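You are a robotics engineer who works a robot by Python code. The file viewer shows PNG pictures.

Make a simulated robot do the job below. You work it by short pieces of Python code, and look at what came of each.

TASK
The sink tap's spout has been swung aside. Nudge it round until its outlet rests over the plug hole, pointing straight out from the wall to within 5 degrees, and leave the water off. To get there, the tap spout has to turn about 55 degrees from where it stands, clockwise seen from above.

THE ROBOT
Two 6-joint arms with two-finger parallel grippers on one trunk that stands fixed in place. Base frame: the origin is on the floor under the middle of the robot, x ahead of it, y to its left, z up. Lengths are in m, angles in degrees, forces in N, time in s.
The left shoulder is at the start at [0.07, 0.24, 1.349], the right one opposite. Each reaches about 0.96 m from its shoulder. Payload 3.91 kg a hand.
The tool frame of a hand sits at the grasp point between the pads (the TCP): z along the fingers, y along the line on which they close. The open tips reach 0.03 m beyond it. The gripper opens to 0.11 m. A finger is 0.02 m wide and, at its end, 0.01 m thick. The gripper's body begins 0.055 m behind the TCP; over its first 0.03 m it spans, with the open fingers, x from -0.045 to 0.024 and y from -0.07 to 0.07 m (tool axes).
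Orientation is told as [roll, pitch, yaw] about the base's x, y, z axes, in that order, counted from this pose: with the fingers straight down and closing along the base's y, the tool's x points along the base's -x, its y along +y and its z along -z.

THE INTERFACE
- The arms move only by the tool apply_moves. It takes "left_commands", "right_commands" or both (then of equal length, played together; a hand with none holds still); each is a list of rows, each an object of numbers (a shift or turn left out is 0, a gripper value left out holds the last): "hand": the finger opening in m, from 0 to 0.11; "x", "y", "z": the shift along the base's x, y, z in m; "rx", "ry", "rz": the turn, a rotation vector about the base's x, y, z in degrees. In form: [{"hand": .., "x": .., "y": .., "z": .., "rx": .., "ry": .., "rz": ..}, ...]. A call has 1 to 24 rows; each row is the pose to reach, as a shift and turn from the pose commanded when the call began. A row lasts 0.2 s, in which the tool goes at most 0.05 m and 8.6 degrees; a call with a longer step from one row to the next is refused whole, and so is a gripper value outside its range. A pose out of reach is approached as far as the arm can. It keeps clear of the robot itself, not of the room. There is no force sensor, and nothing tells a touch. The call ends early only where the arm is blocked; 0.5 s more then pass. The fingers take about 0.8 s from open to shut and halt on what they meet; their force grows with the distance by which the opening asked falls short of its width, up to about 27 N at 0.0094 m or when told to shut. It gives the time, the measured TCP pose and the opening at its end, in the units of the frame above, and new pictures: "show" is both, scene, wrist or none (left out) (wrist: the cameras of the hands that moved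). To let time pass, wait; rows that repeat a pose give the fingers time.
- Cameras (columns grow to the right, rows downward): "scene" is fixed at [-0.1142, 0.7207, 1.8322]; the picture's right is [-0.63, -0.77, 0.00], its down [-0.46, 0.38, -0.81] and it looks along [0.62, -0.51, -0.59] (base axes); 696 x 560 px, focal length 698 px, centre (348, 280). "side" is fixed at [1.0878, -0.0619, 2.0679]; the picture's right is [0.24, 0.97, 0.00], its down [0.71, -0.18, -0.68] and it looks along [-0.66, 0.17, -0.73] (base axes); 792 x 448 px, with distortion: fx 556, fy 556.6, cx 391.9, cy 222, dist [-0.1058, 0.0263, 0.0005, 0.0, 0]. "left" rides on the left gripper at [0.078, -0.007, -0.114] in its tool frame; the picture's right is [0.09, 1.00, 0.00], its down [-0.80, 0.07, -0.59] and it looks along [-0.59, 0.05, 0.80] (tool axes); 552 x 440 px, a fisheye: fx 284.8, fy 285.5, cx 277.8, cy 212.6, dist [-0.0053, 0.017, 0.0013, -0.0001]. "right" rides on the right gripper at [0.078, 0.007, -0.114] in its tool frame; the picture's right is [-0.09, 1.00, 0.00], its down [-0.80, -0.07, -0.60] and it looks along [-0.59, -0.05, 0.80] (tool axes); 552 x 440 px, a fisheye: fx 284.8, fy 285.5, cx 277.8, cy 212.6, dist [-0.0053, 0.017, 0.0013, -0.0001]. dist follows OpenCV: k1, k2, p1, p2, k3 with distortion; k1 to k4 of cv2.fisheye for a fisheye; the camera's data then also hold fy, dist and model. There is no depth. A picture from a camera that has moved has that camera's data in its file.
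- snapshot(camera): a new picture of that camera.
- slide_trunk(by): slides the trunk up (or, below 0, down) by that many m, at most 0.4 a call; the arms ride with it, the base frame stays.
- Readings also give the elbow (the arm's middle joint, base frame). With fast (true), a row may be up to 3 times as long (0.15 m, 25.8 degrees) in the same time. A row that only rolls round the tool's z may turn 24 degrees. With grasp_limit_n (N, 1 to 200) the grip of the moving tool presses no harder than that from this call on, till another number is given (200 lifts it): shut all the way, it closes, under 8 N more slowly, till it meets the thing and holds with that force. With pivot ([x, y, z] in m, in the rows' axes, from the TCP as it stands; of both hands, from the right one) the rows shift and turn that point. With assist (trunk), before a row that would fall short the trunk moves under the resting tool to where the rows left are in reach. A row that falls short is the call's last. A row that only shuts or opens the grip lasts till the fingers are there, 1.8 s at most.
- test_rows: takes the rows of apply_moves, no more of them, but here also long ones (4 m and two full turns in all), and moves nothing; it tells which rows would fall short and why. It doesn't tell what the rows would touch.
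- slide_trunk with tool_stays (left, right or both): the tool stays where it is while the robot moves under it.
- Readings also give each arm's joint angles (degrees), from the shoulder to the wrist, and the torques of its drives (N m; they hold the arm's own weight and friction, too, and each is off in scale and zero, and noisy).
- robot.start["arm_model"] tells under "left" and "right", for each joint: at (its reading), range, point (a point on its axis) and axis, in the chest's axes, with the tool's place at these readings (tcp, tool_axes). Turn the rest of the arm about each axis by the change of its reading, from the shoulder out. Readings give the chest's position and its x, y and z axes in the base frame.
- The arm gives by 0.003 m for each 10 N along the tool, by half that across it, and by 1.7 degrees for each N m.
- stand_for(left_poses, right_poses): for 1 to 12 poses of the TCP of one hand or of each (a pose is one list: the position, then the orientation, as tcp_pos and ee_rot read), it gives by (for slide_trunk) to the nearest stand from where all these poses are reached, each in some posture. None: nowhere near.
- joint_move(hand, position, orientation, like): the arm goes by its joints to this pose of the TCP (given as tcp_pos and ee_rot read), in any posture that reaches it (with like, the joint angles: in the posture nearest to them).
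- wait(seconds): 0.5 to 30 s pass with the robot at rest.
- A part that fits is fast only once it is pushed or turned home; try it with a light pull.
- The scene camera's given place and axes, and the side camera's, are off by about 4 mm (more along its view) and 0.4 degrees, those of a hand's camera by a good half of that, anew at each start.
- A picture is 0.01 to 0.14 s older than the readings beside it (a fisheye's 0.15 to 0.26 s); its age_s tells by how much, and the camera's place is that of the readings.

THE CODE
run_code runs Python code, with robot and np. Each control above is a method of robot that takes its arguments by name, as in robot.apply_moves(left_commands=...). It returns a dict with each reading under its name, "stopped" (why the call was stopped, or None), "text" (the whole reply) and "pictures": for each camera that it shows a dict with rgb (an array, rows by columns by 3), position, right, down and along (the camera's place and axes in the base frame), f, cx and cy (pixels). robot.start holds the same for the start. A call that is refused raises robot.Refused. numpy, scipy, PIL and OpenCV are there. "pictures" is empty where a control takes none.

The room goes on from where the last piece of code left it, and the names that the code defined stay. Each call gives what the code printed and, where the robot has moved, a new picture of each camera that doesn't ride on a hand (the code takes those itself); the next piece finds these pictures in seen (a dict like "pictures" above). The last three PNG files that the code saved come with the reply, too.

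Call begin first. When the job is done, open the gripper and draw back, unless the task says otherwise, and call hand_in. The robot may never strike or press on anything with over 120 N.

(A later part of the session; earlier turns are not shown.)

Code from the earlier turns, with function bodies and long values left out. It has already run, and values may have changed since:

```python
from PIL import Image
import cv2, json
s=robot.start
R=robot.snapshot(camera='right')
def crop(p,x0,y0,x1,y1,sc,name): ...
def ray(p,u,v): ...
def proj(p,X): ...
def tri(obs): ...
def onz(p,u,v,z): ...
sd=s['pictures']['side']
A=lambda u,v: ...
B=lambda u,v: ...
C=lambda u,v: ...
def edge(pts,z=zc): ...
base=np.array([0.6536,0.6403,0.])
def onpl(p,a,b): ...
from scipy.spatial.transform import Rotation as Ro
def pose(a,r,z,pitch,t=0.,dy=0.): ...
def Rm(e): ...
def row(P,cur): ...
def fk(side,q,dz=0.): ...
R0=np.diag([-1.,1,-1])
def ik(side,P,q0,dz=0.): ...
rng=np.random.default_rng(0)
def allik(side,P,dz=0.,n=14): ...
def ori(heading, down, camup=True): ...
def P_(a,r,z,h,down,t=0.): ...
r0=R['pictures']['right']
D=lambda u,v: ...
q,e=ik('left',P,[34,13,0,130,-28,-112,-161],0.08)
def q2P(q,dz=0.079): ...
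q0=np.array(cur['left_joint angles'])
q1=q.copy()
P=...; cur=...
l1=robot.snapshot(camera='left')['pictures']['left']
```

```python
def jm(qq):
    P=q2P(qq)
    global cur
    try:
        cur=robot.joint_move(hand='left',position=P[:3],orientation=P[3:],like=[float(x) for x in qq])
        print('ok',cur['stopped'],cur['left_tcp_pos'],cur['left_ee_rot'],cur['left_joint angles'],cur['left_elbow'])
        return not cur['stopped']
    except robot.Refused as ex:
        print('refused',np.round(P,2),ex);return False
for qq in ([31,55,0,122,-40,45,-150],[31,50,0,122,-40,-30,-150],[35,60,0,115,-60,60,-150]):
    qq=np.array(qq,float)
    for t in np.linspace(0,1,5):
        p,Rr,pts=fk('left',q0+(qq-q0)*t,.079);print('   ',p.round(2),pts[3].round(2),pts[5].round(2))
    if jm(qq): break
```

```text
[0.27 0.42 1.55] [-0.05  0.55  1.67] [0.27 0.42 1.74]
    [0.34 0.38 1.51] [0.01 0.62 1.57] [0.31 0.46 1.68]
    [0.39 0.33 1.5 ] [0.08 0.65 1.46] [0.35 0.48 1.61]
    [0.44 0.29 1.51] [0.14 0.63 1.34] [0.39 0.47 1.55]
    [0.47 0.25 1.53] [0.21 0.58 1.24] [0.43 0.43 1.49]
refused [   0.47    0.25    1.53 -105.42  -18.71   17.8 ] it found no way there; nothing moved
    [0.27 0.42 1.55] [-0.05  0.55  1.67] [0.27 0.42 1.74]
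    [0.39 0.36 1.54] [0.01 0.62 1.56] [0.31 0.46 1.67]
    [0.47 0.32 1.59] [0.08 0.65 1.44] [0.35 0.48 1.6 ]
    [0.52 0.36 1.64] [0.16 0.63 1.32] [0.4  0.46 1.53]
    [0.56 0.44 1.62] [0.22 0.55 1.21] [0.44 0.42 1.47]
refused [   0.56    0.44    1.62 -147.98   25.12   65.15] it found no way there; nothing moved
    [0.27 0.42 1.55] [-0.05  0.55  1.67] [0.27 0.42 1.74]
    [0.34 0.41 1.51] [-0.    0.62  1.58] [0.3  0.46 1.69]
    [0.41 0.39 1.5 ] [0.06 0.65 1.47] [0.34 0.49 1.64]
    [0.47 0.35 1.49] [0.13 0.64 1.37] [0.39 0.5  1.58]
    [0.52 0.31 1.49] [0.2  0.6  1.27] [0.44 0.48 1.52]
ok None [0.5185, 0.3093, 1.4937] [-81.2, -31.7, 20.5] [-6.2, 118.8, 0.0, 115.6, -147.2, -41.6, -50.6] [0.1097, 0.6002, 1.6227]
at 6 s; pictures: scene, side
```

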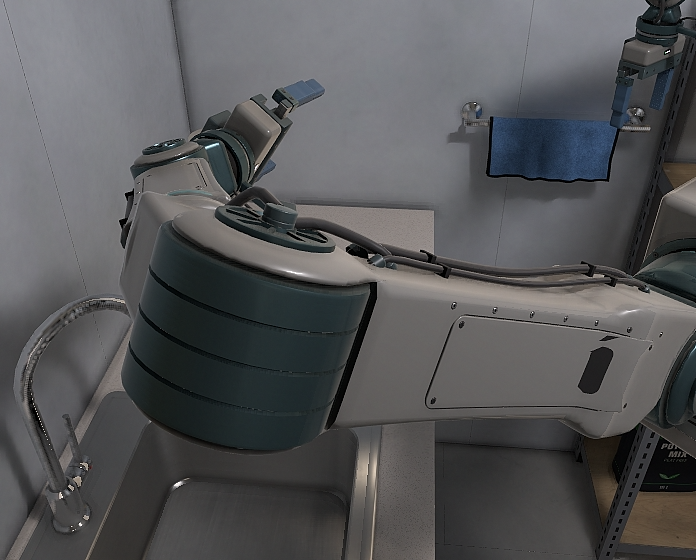

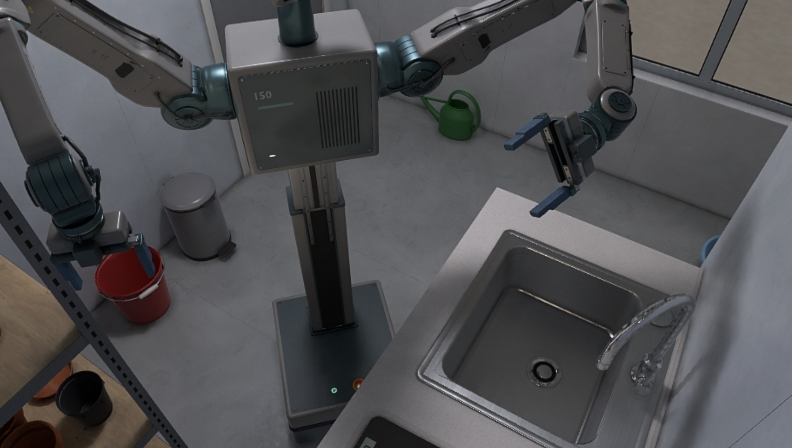

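```python
print(cur['text'])
cands=[[0.60,0.36,1.42]+ori(30,5),[0.62,0.30,1.42]+ori(10,10),[0.62,0.36,1.42]+ori(30,5,False),[0.62,0.25,1.42]+ori(0,0,False),[0.62,0.25,1.45]+ori(-20,0)]
for P in cands:
    print(np.round(P,2),robot.stand_for(left_poses=[P])['text'],robot.test_rows(left_commands=[row(P,cur)])['text'])
    qc=np.array(cur['left_joint angles'])
    for qq in allik('left',P,.079):
        tr=np.array([fk('left',qc+(qq-qc)*t,.079)[0] for t in np.linspace(0,1,15)])
        a=tr[0];b=tr[-1];tt=np.clip((tr-a)@(b-a)/((b-a)@(b-a)),0,1)
        print('    ',qq.round(0),'dev',np.linalg.norm(tr-a-tt[:,None]*(b-a),axis=1).max().round(3),'minz',tr[:,2].min().round(3))
```

```text
clock: 6.3
left_tcp_pos: [0.5185, 0.3093, 1.4937]
left_ee_rot: [-81.2, -31.7, 20.5]
left_opening: 0.1099
left_joint angles: [-6.2, 118.8, 0.0, 115.6, -147.2, -41.6, -50.6]
left_joint torques: [11.06, 15.87, 0.79, -2.95, 0.72, -0.36, 0.09]
left_elbow: [0.1097, 0.6002, 1.6227]
right_tcp_pos: [0.4506, -0.377, 1.3756]
right_ee_rot: [0.1, 0.1, 0.0]
right_opening: 0.1103
right_joint angles: [-11.3, 146.6, 0.0, 119.4, -41.2, 55.1, -160.8]
right_joint torques: [11.12, 11.75, -0.33, -5.14, -0.27, -0.19, -0.22]
right_elbow: [0.1545, -0.4664, 1.7609]
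trunk travel left (down, up): [-0.924, 0.016]
chest position: [0.0028, 0.0016, 1.4273]
chest axes: [[1.0, 0.0, -0.0019], [0.0, 1.0, -0.0005], [0.0019, 0.0005, 1.0]]
solution.py:74: UserWarning: Gimbal lock detected. Setting third angle to zero since it is not possible to uniquely determine all angles.
[   0.6     0.36    1.42   -0.     85.   -150.  ] by: 0.0 left hand would fall short: row 1 (row 1: joint 2 at its end (1 is at the shoulder); short by 0.039 m and 49.0 degrees; another posture of the arm reaches the last pose; with assist the robot looks for a place from which the rows are in reach)
     [  33.    7.    0.  129.  -25.  -82. -167.] dev 0.219 minz 1.42
     [ 33.   7.   0. 129. 155.  82.  13.] dev 0.166 minz 1.42
[   0.62    0.3     1.42   -0.     80.   -170.  ] by: 0.0 left hand would fall short: row 1 (row 1: joint 2 at its end (1 is at the shoulder); short by 0.041 m and 47.0 degrees; another posture of the arm reaches the last pose; with assist the robot looks for a place from which the rows are in reach)
[  0.62   0.36   1.42  -0.   -85.    30.  ] by: 0.0 left hand would fall short: row 1 (row 1: the arm can't take that pose from this posture; short by 0.089 m and 67.0 degrees; another posture of the arm reaches the last pose; with assist the robot looks for a place from which the rows are in reach)
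     [ 35.   7.   0. 126. -26. -80.  13.] dev 0.224 minz 1.42
[  0.62   0.25   1.42   0.   -90.     0.  ] by: 0.0 left hand would fall short: row 1 (row 1: joint 2, 6 at its end (1 is at the shoulder); short by 0.051 m and 30.0 degrees; another posture of the arm reaches the last pose; with assist the robot looks for a place from which the rows are in reach)
     [ 31.   3.   0. 131.   2. -71.   2.] dev 0.204 minz 1.406
[   0.62    0.25    1.45 -160.     90.      0.  ] by: 0.0 left hand would fall short: row 1 (row 1: joint 2 at its end (1 is at the shoulder); short by 0.027 m and 27.0 degrees; another posture of the arm reaches the last pose; with assist the robot looks for a place from which the rows are in reach)
     [  35.   21.    0.  127. -146.   67.    6.] dev 0.112 minz 1.446
at 6 s; pictures: scene, side
```

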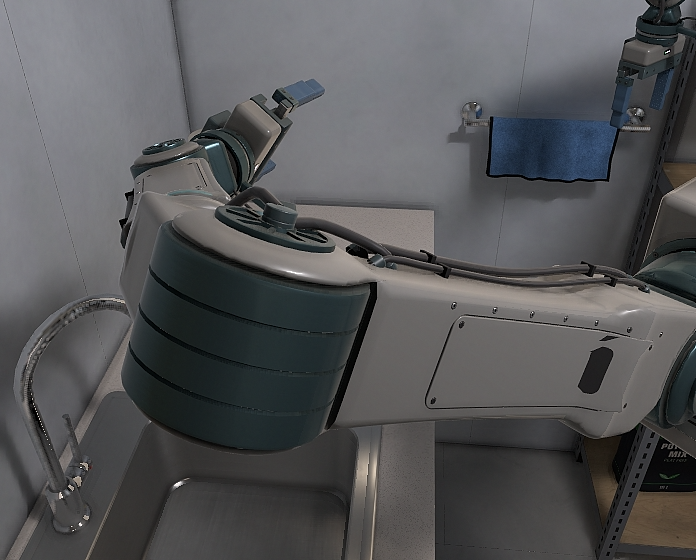

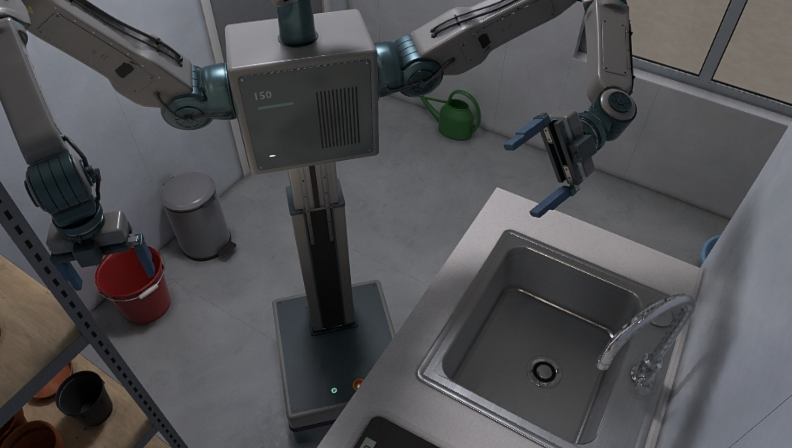

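```python
qc=np.array(cur['left_joint angles'])
def pathinfo(qa,qb):
    tr=np.array([fk('left',qa+(qb-qa)*t,.079)[0] for t in np.linspace(0,1,15)])
    a=tr[0];b=tr[-1];tt=np.clip((tr-a)@(b-a)/((b-a)@(b-a)),0,1)
    return np.linalg.norm(tr-a-tt[:,None]*(b-a),axis=1).max(),tr[:,2].min(),b
C_=[]
for i in range(400):
    qq=np.array([rng.uniform(25,50),rng.uniform(12,30),0,rng.uniform(105,128),rng.uniform(-120,0),rng.uniform(-80,-25),rng.uniform(-130,-50)])
    dev,mz,b=pathinfo(qc,qq)
    if b[2]>1.43 and mz>min(b[2],1.49)-.02 and b[0]+b[1]<1.02: C_.append((dev,qq,b))
C_.sort(key=lambda c:c[0])
for dev,qq,b in C_[:6]:
    print(round(dev,3),qq.round(0),b.round(2))
    if jm(qq): break
```

```text
0.012 [  28.   25.    0.  127. -114.  -37. -112.] [0.45 0.37 1.6 ]
refused [  0.45   0.37   1.6  177.16  11.95  65.74] it found no way there; nothing moved
0.014 [  47.   18.    0.  123. -113.  -51. -119.] [0.39 0.41 1.67]
refused [  0.39   0.41   1.67 148.85  19.28  62.57] it found no way there; nothing moved
0.014 [  31.   19.    0.  121. -117.  -52. -120.] [0.45 0.41 1.58]
refused [  0.45   0.41   1.58 165.97  24.51  75.24] it found no way there; nothing moved
0.015 [ 40.  23.   0. 124. -95. -47. -52.] [0.45 0.42 1.65]
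refused [  0.45   0.42   1.65 150.4   -8.12  -9.08] it found no way there; nothing moved
0.015 [  46.   19.    0.  128. -103.  -43. -111.] [0.39 0.39 1.69]
refused [  0.39   0.39   1.69 152.71  11.63  46.89] it found no way there; nothing moved
0.015 [  46.   29.    0.  117. -111.  -44.  -64.] [0.44 0.42 1.69]
refused [  0.44   0.42   1.69 159.36  -4.38  20.98] it found no way there; nothing moved
at 6 s; pictures: scene, side
```

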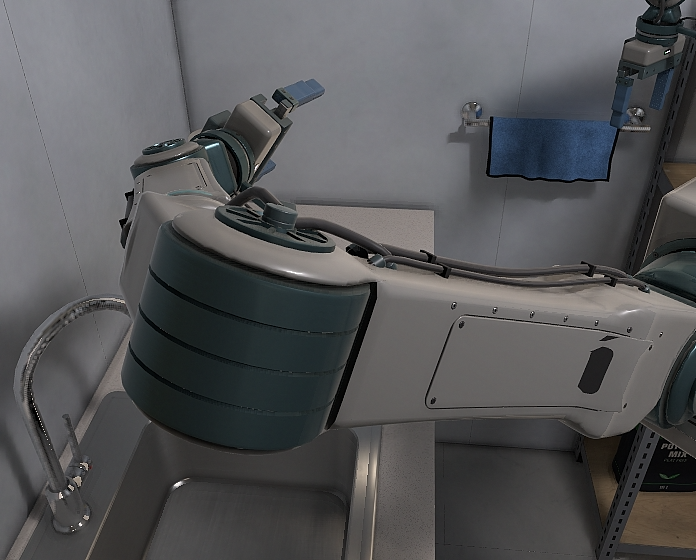

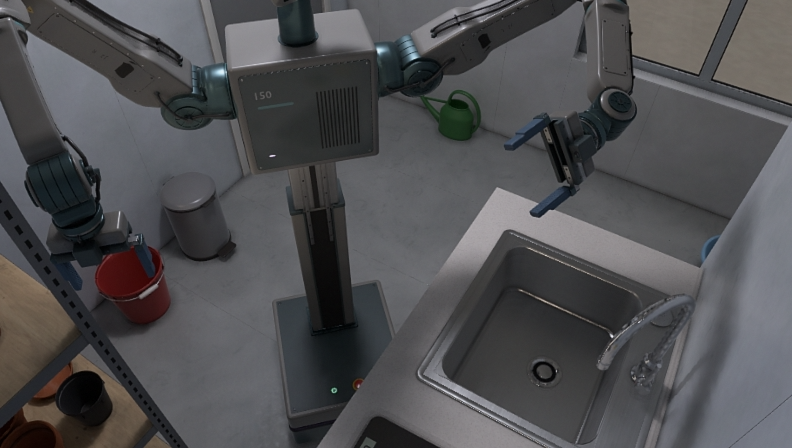

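```python
C_=[]
for i in range(1500):
    qq=np.array([rng.uniform(0,25),rng.uniform(55,72),0,rng.uniform(118,132),rng.uniform(-40,40),rng.uniform(-100,-45),rng.uniform(-130,-50)])
    p,Rr,pts=fk('left',qq,.079)
    if p[2]>pts[3][2]+0.02 or p[2]<1.2 or p[0]+p[1]>0.92: continue
    dev,mz,b=pathinfo(qc,qq)
    if mz>b[2]-.02: C_.append((dev,qq,b,pts[3]))
C_.sort(key=lambda c:c[0]);print(len(C_))
for dev,qq,b,el in C_[:4]:
    print(round(dev,3),qq.round(0),b.round(2),el.round(2))
    for t in np.linspace(0,1,5):
        p,Rr,pts=fk('left',qc+(qq-qc)*t,.079);print('   ',p.round(2),pts[3].round(2),pts[5].round(2))
```

```text
0
at 6 s; pictures: none, as the robot has not moved
```

```python
C_=[]
for i in range(2500):
    qq=np.array([rng.uniform(-25,25),rng.uniform(55,75),0,rng.uniform(112,132),rng.uniform(-60,60),rng.uniform(-105,-30),rng.uniform(-130,-50)])
    p,Rr,pts=fk('left',qq,.079)
    if p[2]>pts[3][2]+0.0 or p[2]<1.12 or p[0]+p[1]>0.95: continue
    dev,mz,b=pathinfo(qc,qq)
    if mz>b[2]-.02: C_.append((dev,qq,b,pts[3]))
C_.sort(key=lambda c:c[0]);print(len(C_))
for dev,qq,b,el in C_[:4]:
    print(round(dev,3),qq.round(0),b.round(2),el.round(2))
    for t in np.linspace(0,1,5):
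        p,Rr,pts=fk('left',qc+(qq-qc)*t,.079);print('   ',p.round(2),pts[3].round(2),pts[5].round(2))
```

```text
113
0.028 [-24.  75.   0. 130. -57. -46. -59.] [0.51 0.43 1.3 ] [0.04 0.64 1.32]
    [0.51 0.31 1.5 ] [0.11 0.6  1.62] [0.43 0.48 1.52]
    [0.52 0.32 1.48] [0.11 0.63 1.55] [0.42 0.48 1.44]
    [0.53 0.36 1.45] [0.1  0.65 1.47] [0.4  0.47 1.37]
    [0.53 0.4  1.39] [0.08 0.65 1.39] [0.37 0.45 1.31]
    [0.51 0.43 1.3 ] [0.04 0.64 1.32] [0.33 0.43 1.26]
0.038 [-25.  68.   0. 129. -55. -42. -69.] [0.51 0.43 1.26] [0.02 0.62 1.28]
    [0.51 0.31 1.5 ] [0.11 0.6  1.62] [0.43 0.48 1.52]
    [0.52 0.33 1.48] [0.11 0.63 1.54] [0.42 0.48 1.43]
    [0.53 0.37 1.44] [0.09 0.65 1.45] [0.4  0.47 1.35]
    [0.53 0.41 1.36] [0.06 0.64 1.36] [0.36 0.45 1.28]
    [0.51 0.43 1.26] [0.02 0.62 1.28] [0.32 0.42 1.23]
0.05 [ -25.   71.    0.  130.  -41.  -36. -125.] [0.51 0.42 1.24] [0.03 0.63 1.3 ]
    [0.51 0.31 1.5 ] [0.11 0.6  1.62] [0.43 0.48 1.52]
    [0.53 0.33 1.48] [0.11 0.63 1.54] [0.42 0.48 1.44]
    [0.54 0.38 1.43] [0.1  0.65 1.46] [0.4  0.47 1.36]
    [0.54 0.41 1.35] [0.07 0.65 1.37] [0.36 0.45 1.29]
    [0.51 0.42 1.24] [0.03 0.63 1.3 ] [0.33 0.43 1.24]
0.083 [-14.  69.   0. 132. -10. -31. -63.] [0.53 0.39 1.27] [0.05 0.62 1.28]
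    [0.51 0.31 1.5 ] [0.11 0.6  1.62] [0.43 0.48 1.52]
    [0.53 0.34 1.51] [0.11 0.63 1.54] [0.42 0.48 1.45]
    [0.55 0.39 1.46] [0.09 0.65 1.45] [0.4  0.47 1.39]
    [0.56 0.42 1.37] [0.08 0.65 1.37] [0.37 0.44 1.33]
    [0.53 0.39 1.27] [0.05 0.62 1.28] [0.35 0.41 1.29]
at 6 s; pictures: none, as the robot has not moved
```

```python
qq=np.array([-22,70,0,131,-35,-45,-110.])
print(pathinfo(qc,qq),fk('left',qq,.079)[2][3])
jm(qq)
l1=robot.snapshot(camera='left')['pictures']['left'];crop(l1,0,0,552,440,2,'c.png')
```

```text
(np.float64(0.05644586775075774), np.float64(1.2577947718509463), array([0.51657214, 0.43949282, 1.25779477])) [0.03545505 0.62552346 1.29065833]
ok None [0.5162, 0.4396, 1.2575] [-92.4, 62.6, 94.4] [-23.3, 71.7, 0.0, 131.3, -36.3, -46.1, -107.6] [0.0377, 0.6266, 1.3042]
at 9 s; pictures: scene, side, c.png
```

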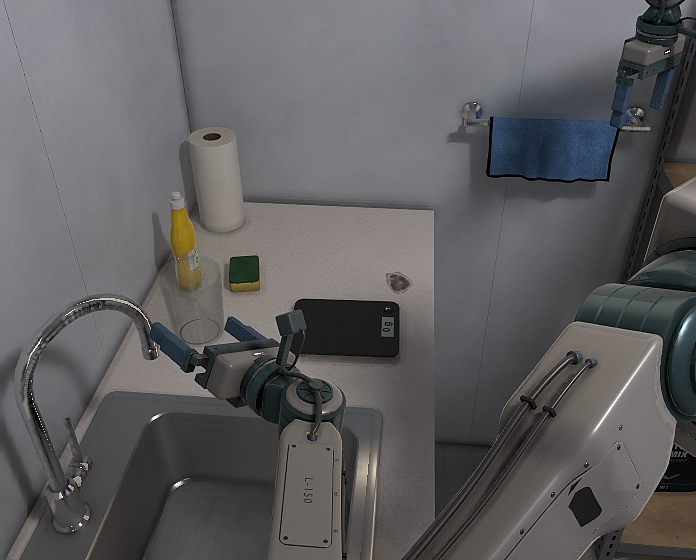

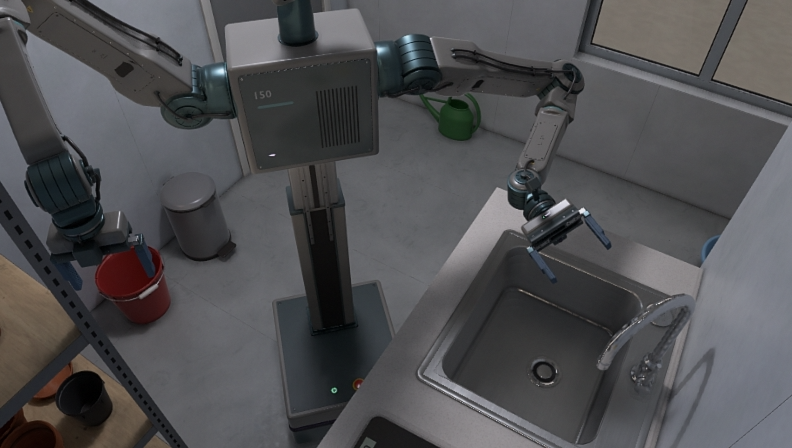

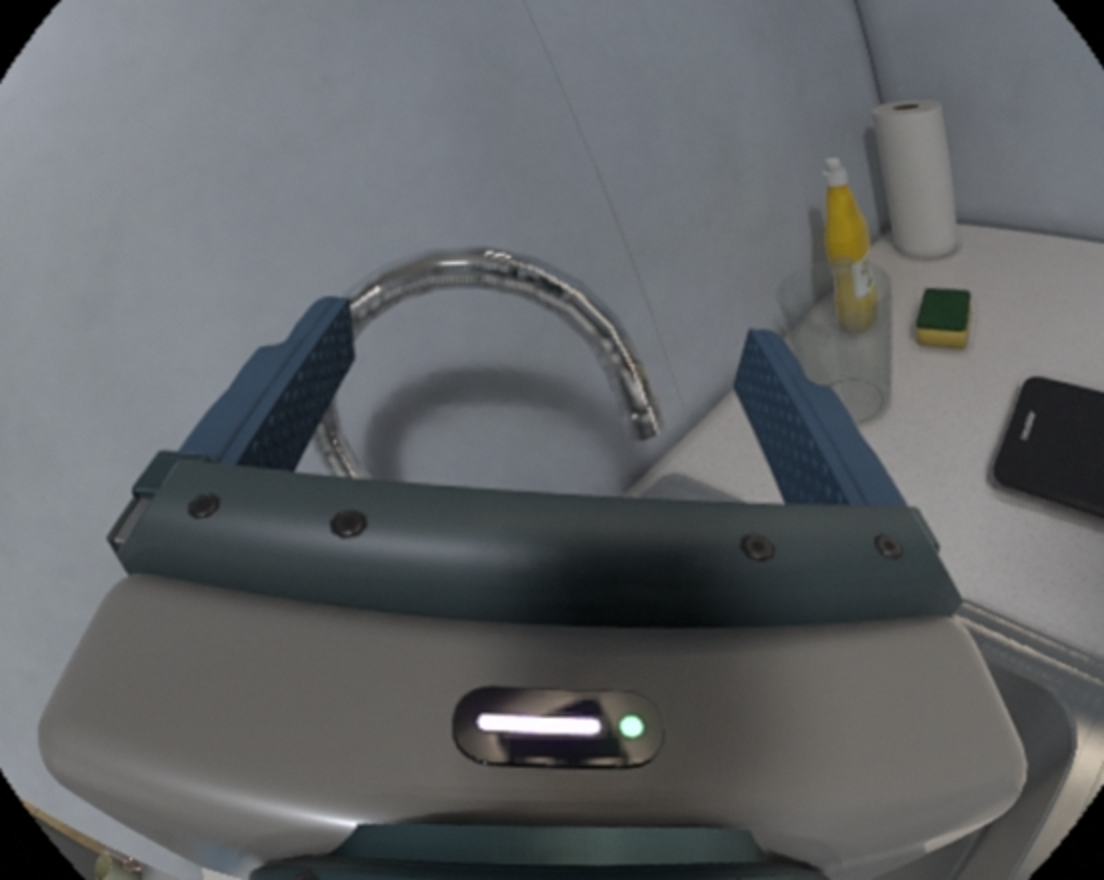

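```python
from scipy.spatial.transform import Slerp
print('outlet',tri([A(529,310),B(487,508),(l1,649/2-.5,432/2-.5)]))
def curP(): return list(cur['left_tcp_pos'])+list(cur['left_ee_rot'])
cmd=curP()
def dense(Ps,step=0.025,ang=5):
    out=[];a=cmd
    for b in Ps:
        d=np.linalg.norm(np.array(b[:3])-a[:3]);th=np.degrees((Rm(b[3:])*Rm(a[3:]).inv()).magnitude())
        n=max(1,int(np.ceil(max(d/step,th/ang))))
        sl=Slerp([0,1],Ro.concatenate([Rm(a[3:]),Rm(b[3:])]))
        for i in range(1,n+1):
            t=i/n;out.append(list(np.array(a[:3])*(1-t)+np.array(b[:3])*t)+list(sl(t).as_euler('xyz',degrees=True)))
        a=b
    return out
def rel(P): return row(P,{'left_tcp_pos':cmd[:3],'left_ee_rot':cmd[3:]})
def go(Ps,step=0.025,ang=5,hand=None,dry=False):
    global cur,cmd
    D_=dense(Ps,step,ang)
    if dry:
        q=np.array(cur['left_joint angles'])
        for i,P in enumerate(D_):
            q,e=ik('left',P,q,.079)
            if i%3==0 or i==len(D_)-1: print('  ',np.round(P[:3],3),q.round(0),round(e,4),fk('left',q,.079)[2][3].round(2))
        print(robot.test_rows(left_commands=[rel(P) for P in D_[::max(1,len(D_)//20+1)]+[D_[-1]]])['text']);return
    for i in range(0,len(D_),24):
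        ch=D_[i:i+24];rows=[rel(P) for P in ch]
        if hand is not None:
            for r_ in rows:r_['hand']=hand
        cur=robot.apply_moves(left_commands=rows)
        cmd=ch[-1]
        err=np.array(cur['left_tcp_pos'])-cmd[:3]
        print(cur['stopped'],cur['left_tcp_pos'],cur['left_ee_rot'],'err',err.round(4),round(np.degrees((Rm(cur['left_ee_rot'])*Rm(cmd[3:]).inv()).magnitude()),2),cur['left_opening'],cur['left_joint angles'],cur['left_joint torques'],cur['left_elbow'])
        if cur['stopped'] or np.linalg.norm(err)>0.01:
            print(cur['text']);cmd=curP();return False
    return True
W=[[0.53,0.42,1.22]+ori(25,15),[0.62,0.37,1.19]+ori(58,20),P_(-79.2,0.28,1.165,80,22)]
go(W,dry=True)
```

```text
outlet (array([0.6898, 0.4556, 1.1071]), [0.0045, 0.0013, 0.0044])
   [0.518 0.437 1.253] [ -18.   63.    0.  132.  -29.  -46. -118.] 0.0 [0.03 0.61 1.25]
   [0.523 0.43  1.239] [ -10.   48.    0.  133.  -17.  -54. -131.] 0.0 [0.04 0.55 1.16]
   [0.528 0.422 1.225] [  -4.   37.    0.  133.  -13.  -65. -135.] 0.0 [0.07 0.49 1.1 ]
   [0.556 0.406 1.211] [   6.   18.    0.  128.  -25.  -73. -144.] 0.0 [0.13 0.36 1.04]
   [0.594 0.384 1.199] [  15.    2.    0.  117.  -46.  -76. -143.] 0.0 [0.19 0.25 1.04]
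   [0.637 0.369 1.185] [  23.   -5.    0.  102.  -62.  -80. -133.] 0.0 [0.25 0.21 1.06]
   [0.689 0.366 1.17 ] [  34.   -5.    0.   82.  -70.  -88. -119.] 0.0 [0.31 0.2  1.1 ]
   [0.706 0.365 1.165] [  38.   -5.    0.   75.  -71.  -91. -114.] 0.0 [0.34 0.2  1.12]
every row is in reach
at 9 s; pictures: scene, side
```

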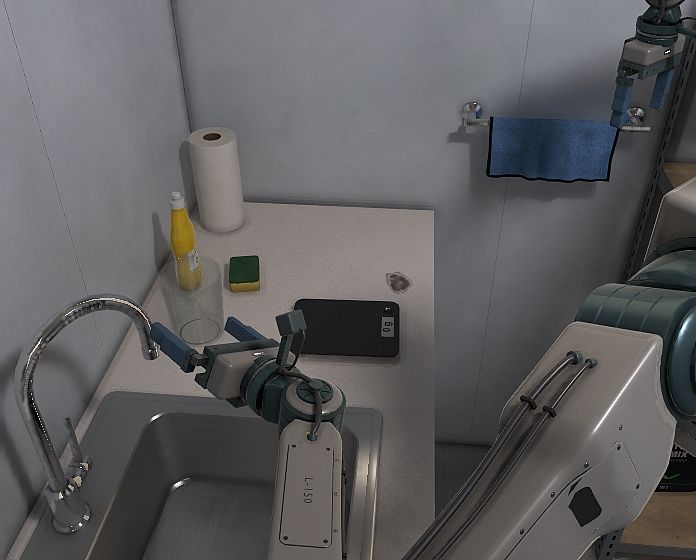

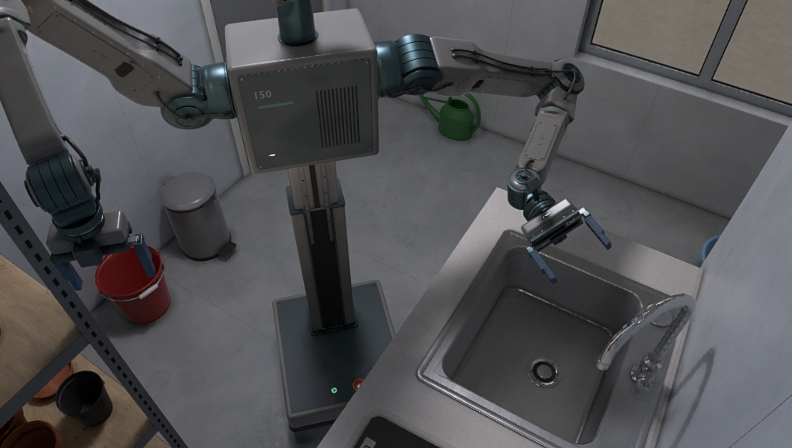

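```python
go(W,step=0.02,ang=3.5)
def look(marks=None,name='c.png',sc_=2):
    p=robot.snapshot(camera='left')['pictures']['left']
    im=cv2.resize(p['rgb'],None,fx=sc_,fy=sc_,interpolation=cv2.INTER_CUBIC)
    if marks is not None:
        for u_,v_ in proj(p,marks): cv2.circle(im,(int((u_+.5)*sc_),int((v_+.5)*sc_)),2,(255,0,0),-1)
    Image.fromarray(im).save(name);return p
def spout(a,Rr=0.095,zc_=1.16):
    ar=np.radians(a);u=np.array([np.cos(ar),np.sin(ar),0])
    pts=[(0,z) for z in np.arange(0.91,zc_,0.03)]+[(Rr-Rr*np.cos(t),zc_+Rr*np.sin(t)) for t in np.linspace(0,np.pi,13)]+[(2*Rr,1.13),(2*Rr,1.105)]
    return np.array([base+u*r+[0,0,z] for r,z in pts])
l2=look(spout(-79.2))
```

```text
None [0.6554, 0.3677, 1.1803] [0.3, 69.4, -112.0] err [-0.0015 -0.0003  0.001 ] 0.39 0.1099 [26.5, -5.2, 0.0, 95.8, -65.6, -82.9, -128.1] [19.46, -0.85, 0.84, 8.89, -0.61, 0.45, 0.0] [0.272, 0.1999, 1.0716]
None [0.7066, 0.3649, 1.1652] [-0.3, 68.2, -100.3] err [ 0.0005 -0.0004  0.0002] 0.23 0.1099 [37.2, -5.2, 0.0, 75.9, -71.0, -91.0, -114.5] [23.11, -1.55, 0.83, 9.5, -0.71, 0.3, -0.01] [0.3331, 0.2034, 1.1177]
at 17 s; pictures: scene, side, c.png
```

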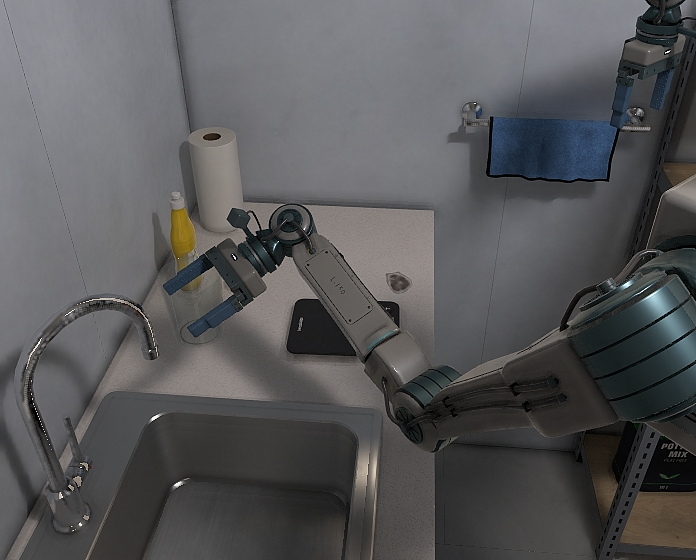

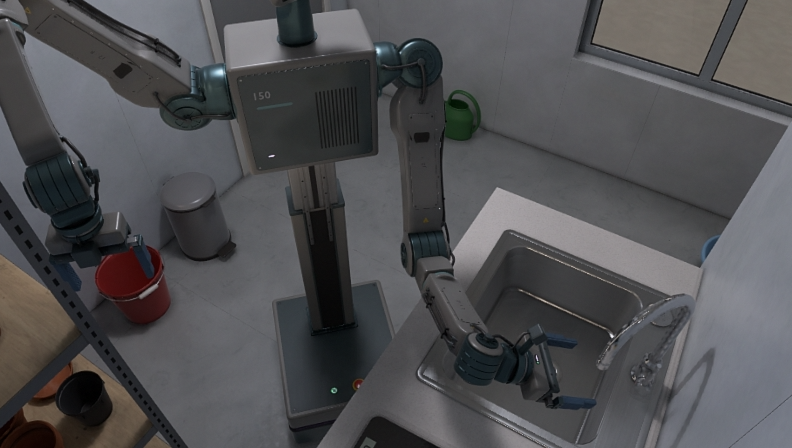

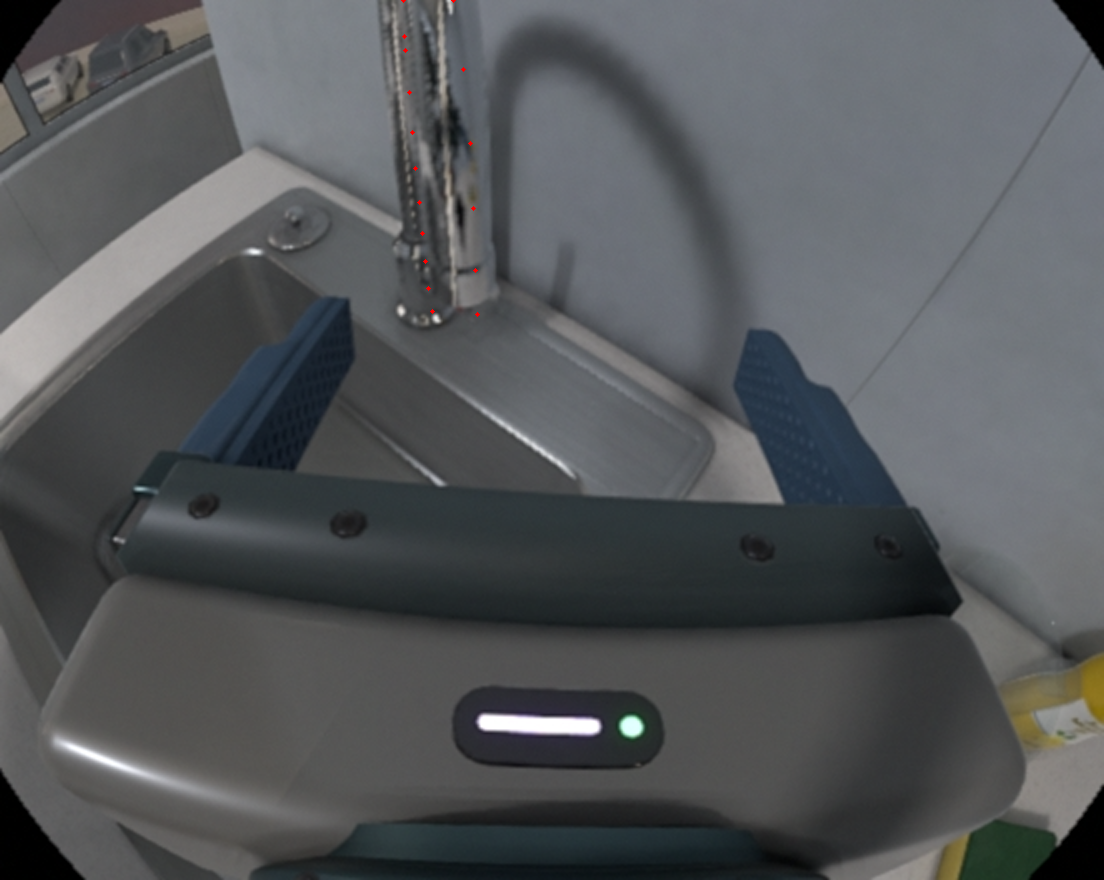

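```python
E=lambda p,u,v:(p,u/2-.5,v/2-.5)
print('outlet',tri([A(529,310),B(487,508),E(l1,649,432),E(l2,473,298)]))
print('outlet hand only',tri([E(l1,649,432),E(l2,473,298)]))
print('base',tri([A(250,868),B(645,540),C(686,417),E(l2,424,309)]))
W=[P_(-79.4,0.24,1.155,84,22),P_(-79.4,0.19,1.15,86,22)]
go(W[:1],step=0.012,hand=0.055)
go(W[1:],step=0.012,hand=0.055)
l3=look(spout(-79.2))
```

```text
outlet (array([0.6887, 0.4562, 1.1086]), [0.0049, 0.0032, 0.0035, 0.0027])
outlet hand only (array([0.688 , 0.4569, 1.1124]), [0.0007, 0.0007])
base (array([0.651 , 0.6399, 0.9136]), [0.0022, 0.0037, 0.0028, 0.0043])
None [0.6975, 0.4039, 1.1554] [0.3, 68.0, -96.0] err [-0.0002 -0.0005  0.0004] 0.3 0.0545 [37.1, -1.1, 0.0, 74.5, -68.4, -92.8, -111.9] [23.52, 0.68, 1.02, 8.95, -0.79, 0.26, 0.05] [0.3324, 0.2325, 1.1145]
None [0.6892, 0.4536, 1.1499] [0.0, 68.2, -94.4] err [ 0.0006  0.0001 -0.0001] 0.45 0.0545 [36.7, 4.2, 0.0, 74.3, -64.0, -92.9, -111.4] [23.18, 1.47, 0.85, 9.51, -0.92, 0.17, 0.0] [0.3293, 0.2682, 1.1183]
at 21 s; pictures: scene, side, c.png
```

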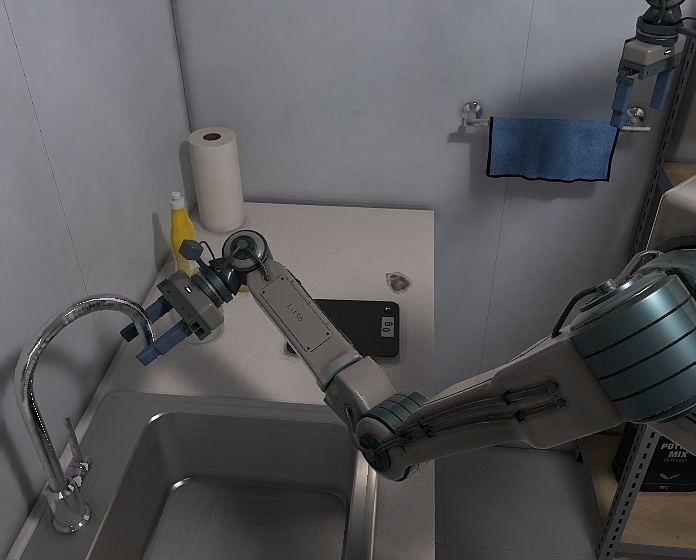

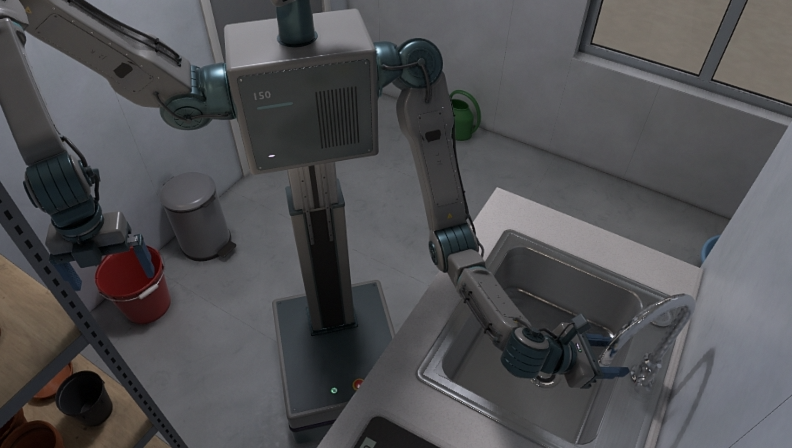

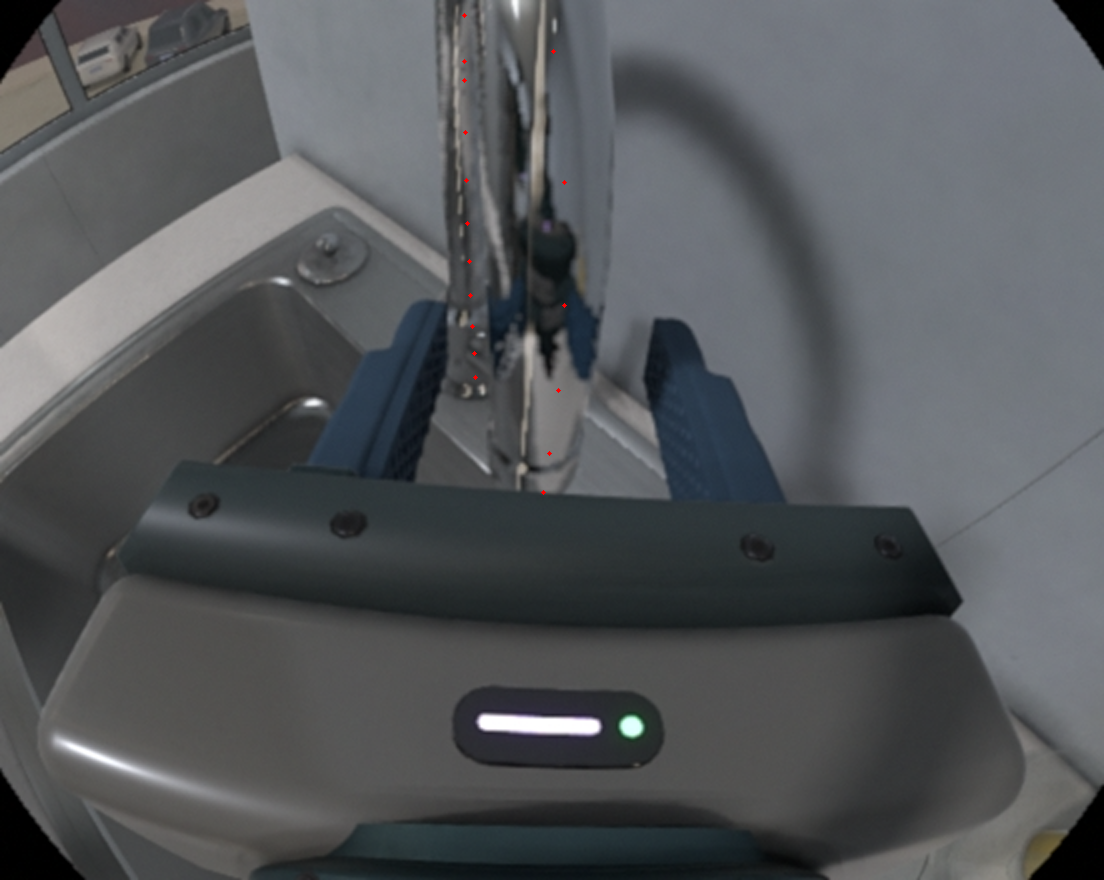

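```python
base=np.array([0.6515,0.640,0])
hd=lambda a: 86+(a+79.4)*(86-43)/(140-79.4)
def arc(a0,a1,st=2.): 
    n=int(np.ceil(abs(a1-a0)/st));return [P_(a,0.189,1.15,hd(a),22) for a in np.linspace(a0,a1,n+1)[1:]]
go(arc(-79,-140,5),dry=True)
go(arc(-79,-100,1.5))
l4=look(spout(-95))
```

```text
[0.672 0.452 1.15 ] [  34.    4.    0.   80.  -63.  -92. -114.] 0.0 [0.31 0.27 1.1 ]
   [0.626 0.453 1.15 ] [  24.    6.    0.   96.  -56.  -87. -123.] 0.0 [0.25 0.29 1.06]
   [0.581 0.465 1.15 ] [  14.   12.    0.  109.  -45.  -84. -128.] 0.0 [0.19 0.33 1.05]
   [0.541 0.487 1.15 ] [   5.   24.    0.  118.  -31.  -82. -127.] 0.0 [0.12 0.41 1.06]
   [0.507 0.518 1.15 ] [  -7.   44.    0.  123.  -16.  -76. -115.] 0.0 [0.05 0.52 1.13]
every row is in reach
None [0.6188, 0.4546, 1.1503] [-0.1, 67.9, -108.6] err [0.0001 0.0007 0.0003] 0.15 0.0546 [21.9, 7.3, 0.0, 98.6, -54.6, -87.4, -124.3] [17.08, 3.83, 0.8, 9.21, -0.85, 0.31, -0.01] [0.2386, 0.2923, 1.0603]
at 24 s; pictures: scene, side, c.png
```

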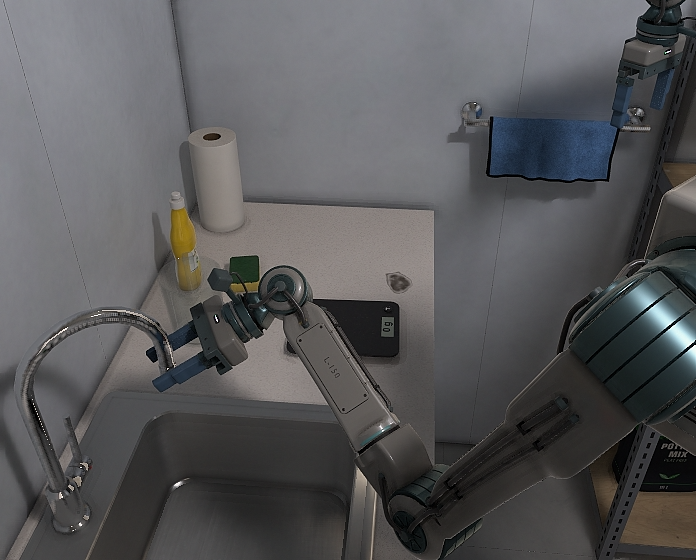

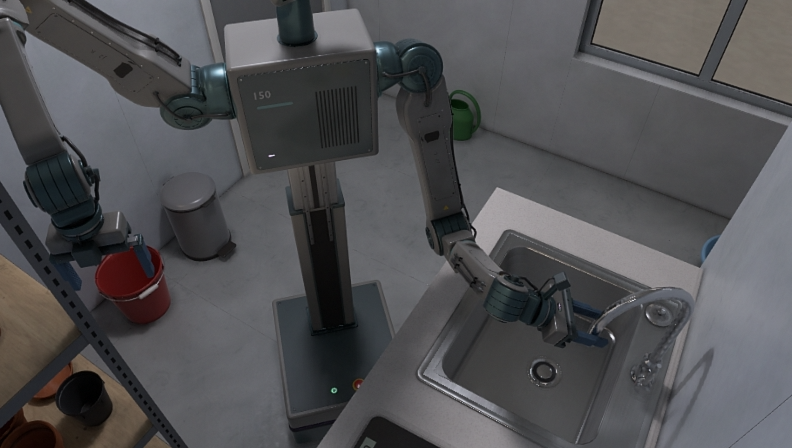

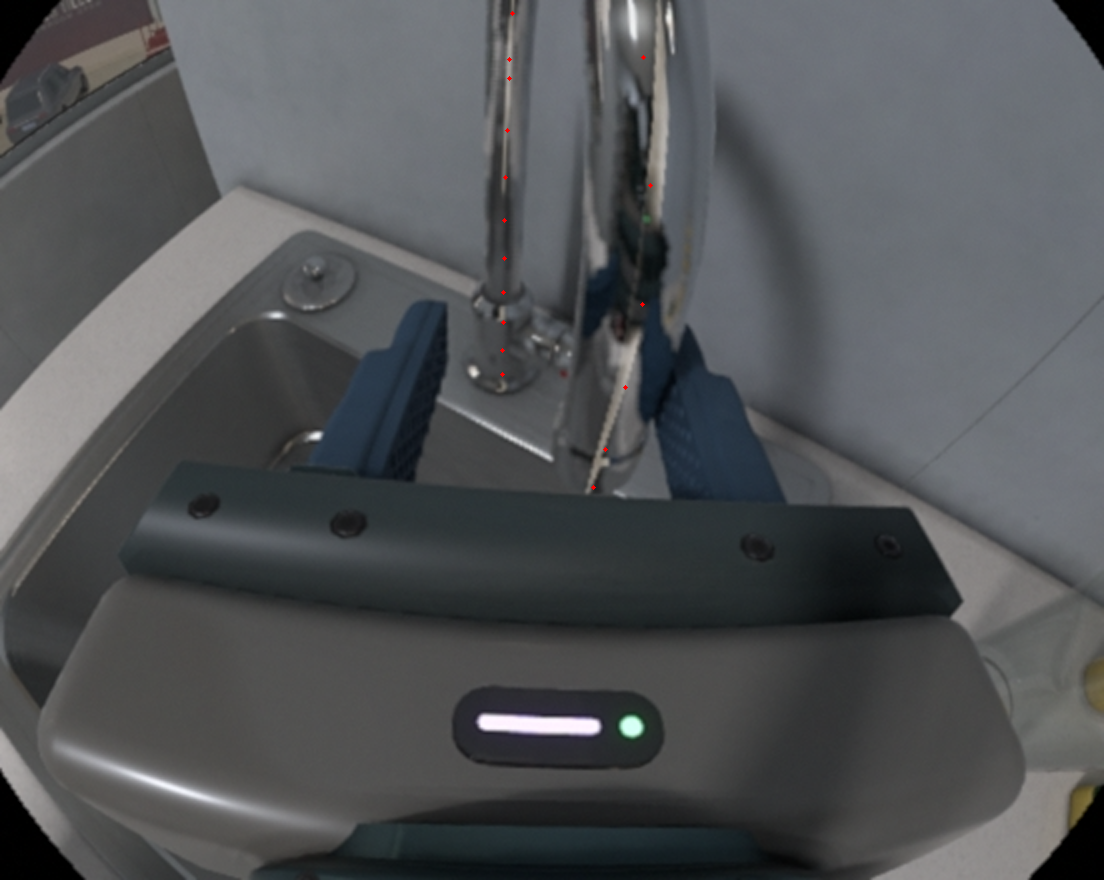

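```python
go(arc(-100,-133,1.5))
l5=look(spout(-128))
```

```text
None [0.5224, 0.5033, 1.149] [0.0, 67.8, -131.9] err [-0.0002  0.0015 -0.001 ] 0.24 0.0546 [-1.3, 33.5, 0.0, 121.4, -22.3, -79.6, -121.9] [8.99, 10.92, 0.88, 7.98, -0.7, 0.4, 0.07] [0.0832, 0.4663, 1.0843]
at 29 s; pictures: scene, side, c.png
```

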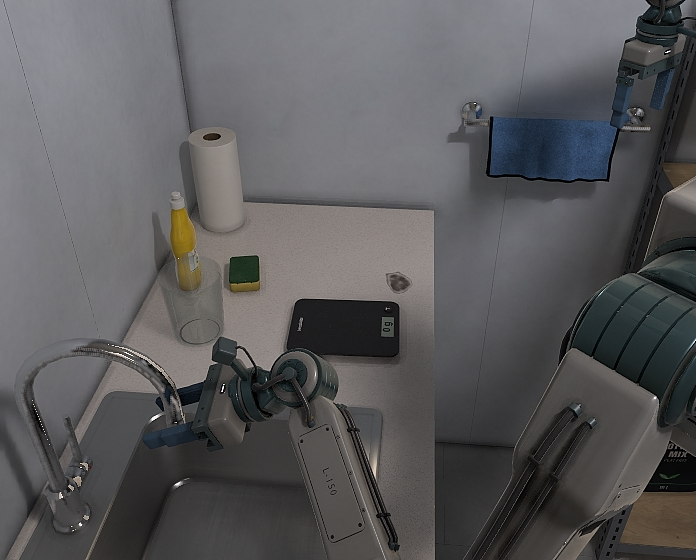

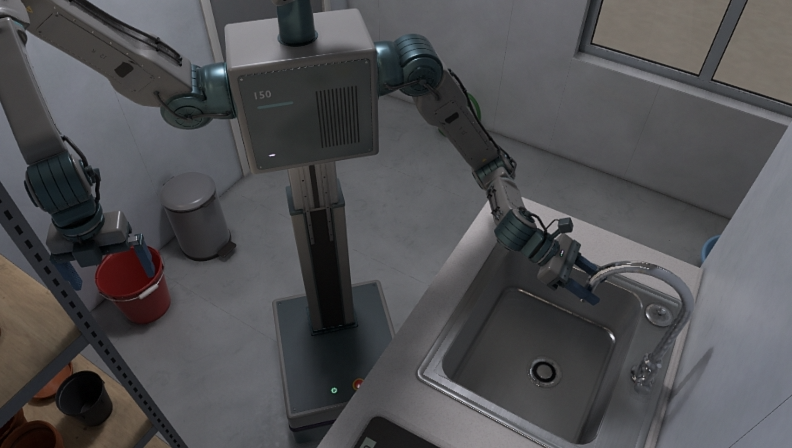

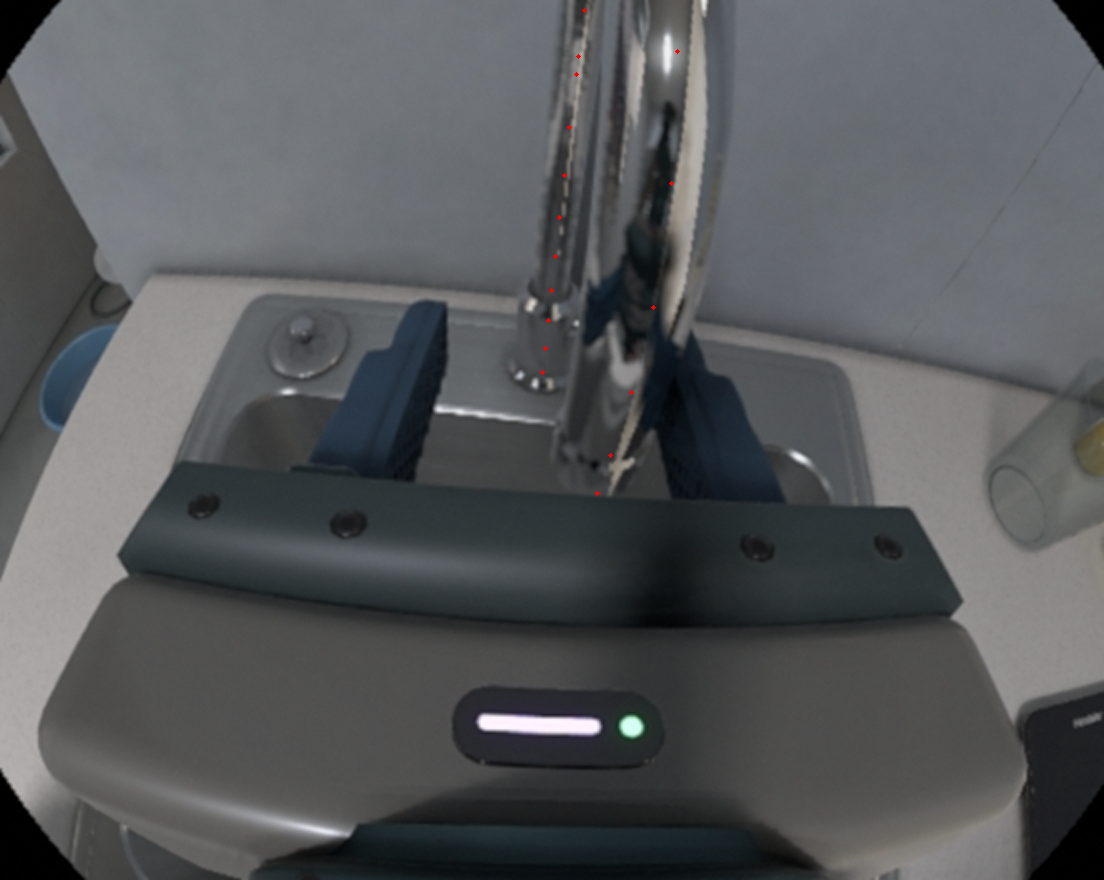

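```python
go(arc(-133,-139.4,0.8))
go([P_(-135,0.189,1.15,45,22)],step=0.004)
l6=look(spout(-135))
```

```text
None [0.5084, 0.5177, 1.1508] [0.3, 68.0, -136.4] err [0.0004 0.0007 0.0008] 0.15 0.0543 [-7.3, 43.4, 0.0, 123.5, -15.9, -76.0, -115.0] [7.65, 12.57, 0.84, 7.13, -0.8, 0.27, 0.02] [0.0524, 0.523, 1.131]
None [0.5177, 0.5072, 1.1503] [-0.2, 67.7, -135.1] err [-0.0002  0.0008  0.0003] 0.32 0.0543 [-3.7, 37.6, 0.0, 122.6, -18.8, -77.6, -119.9] [8.86, 11.56, 0.86, 7.41, -0.84, 0.4, -0.03] [0.0704, 0.4903, 1.1018]
at 33 s; pictures: scene, side, c.png
```

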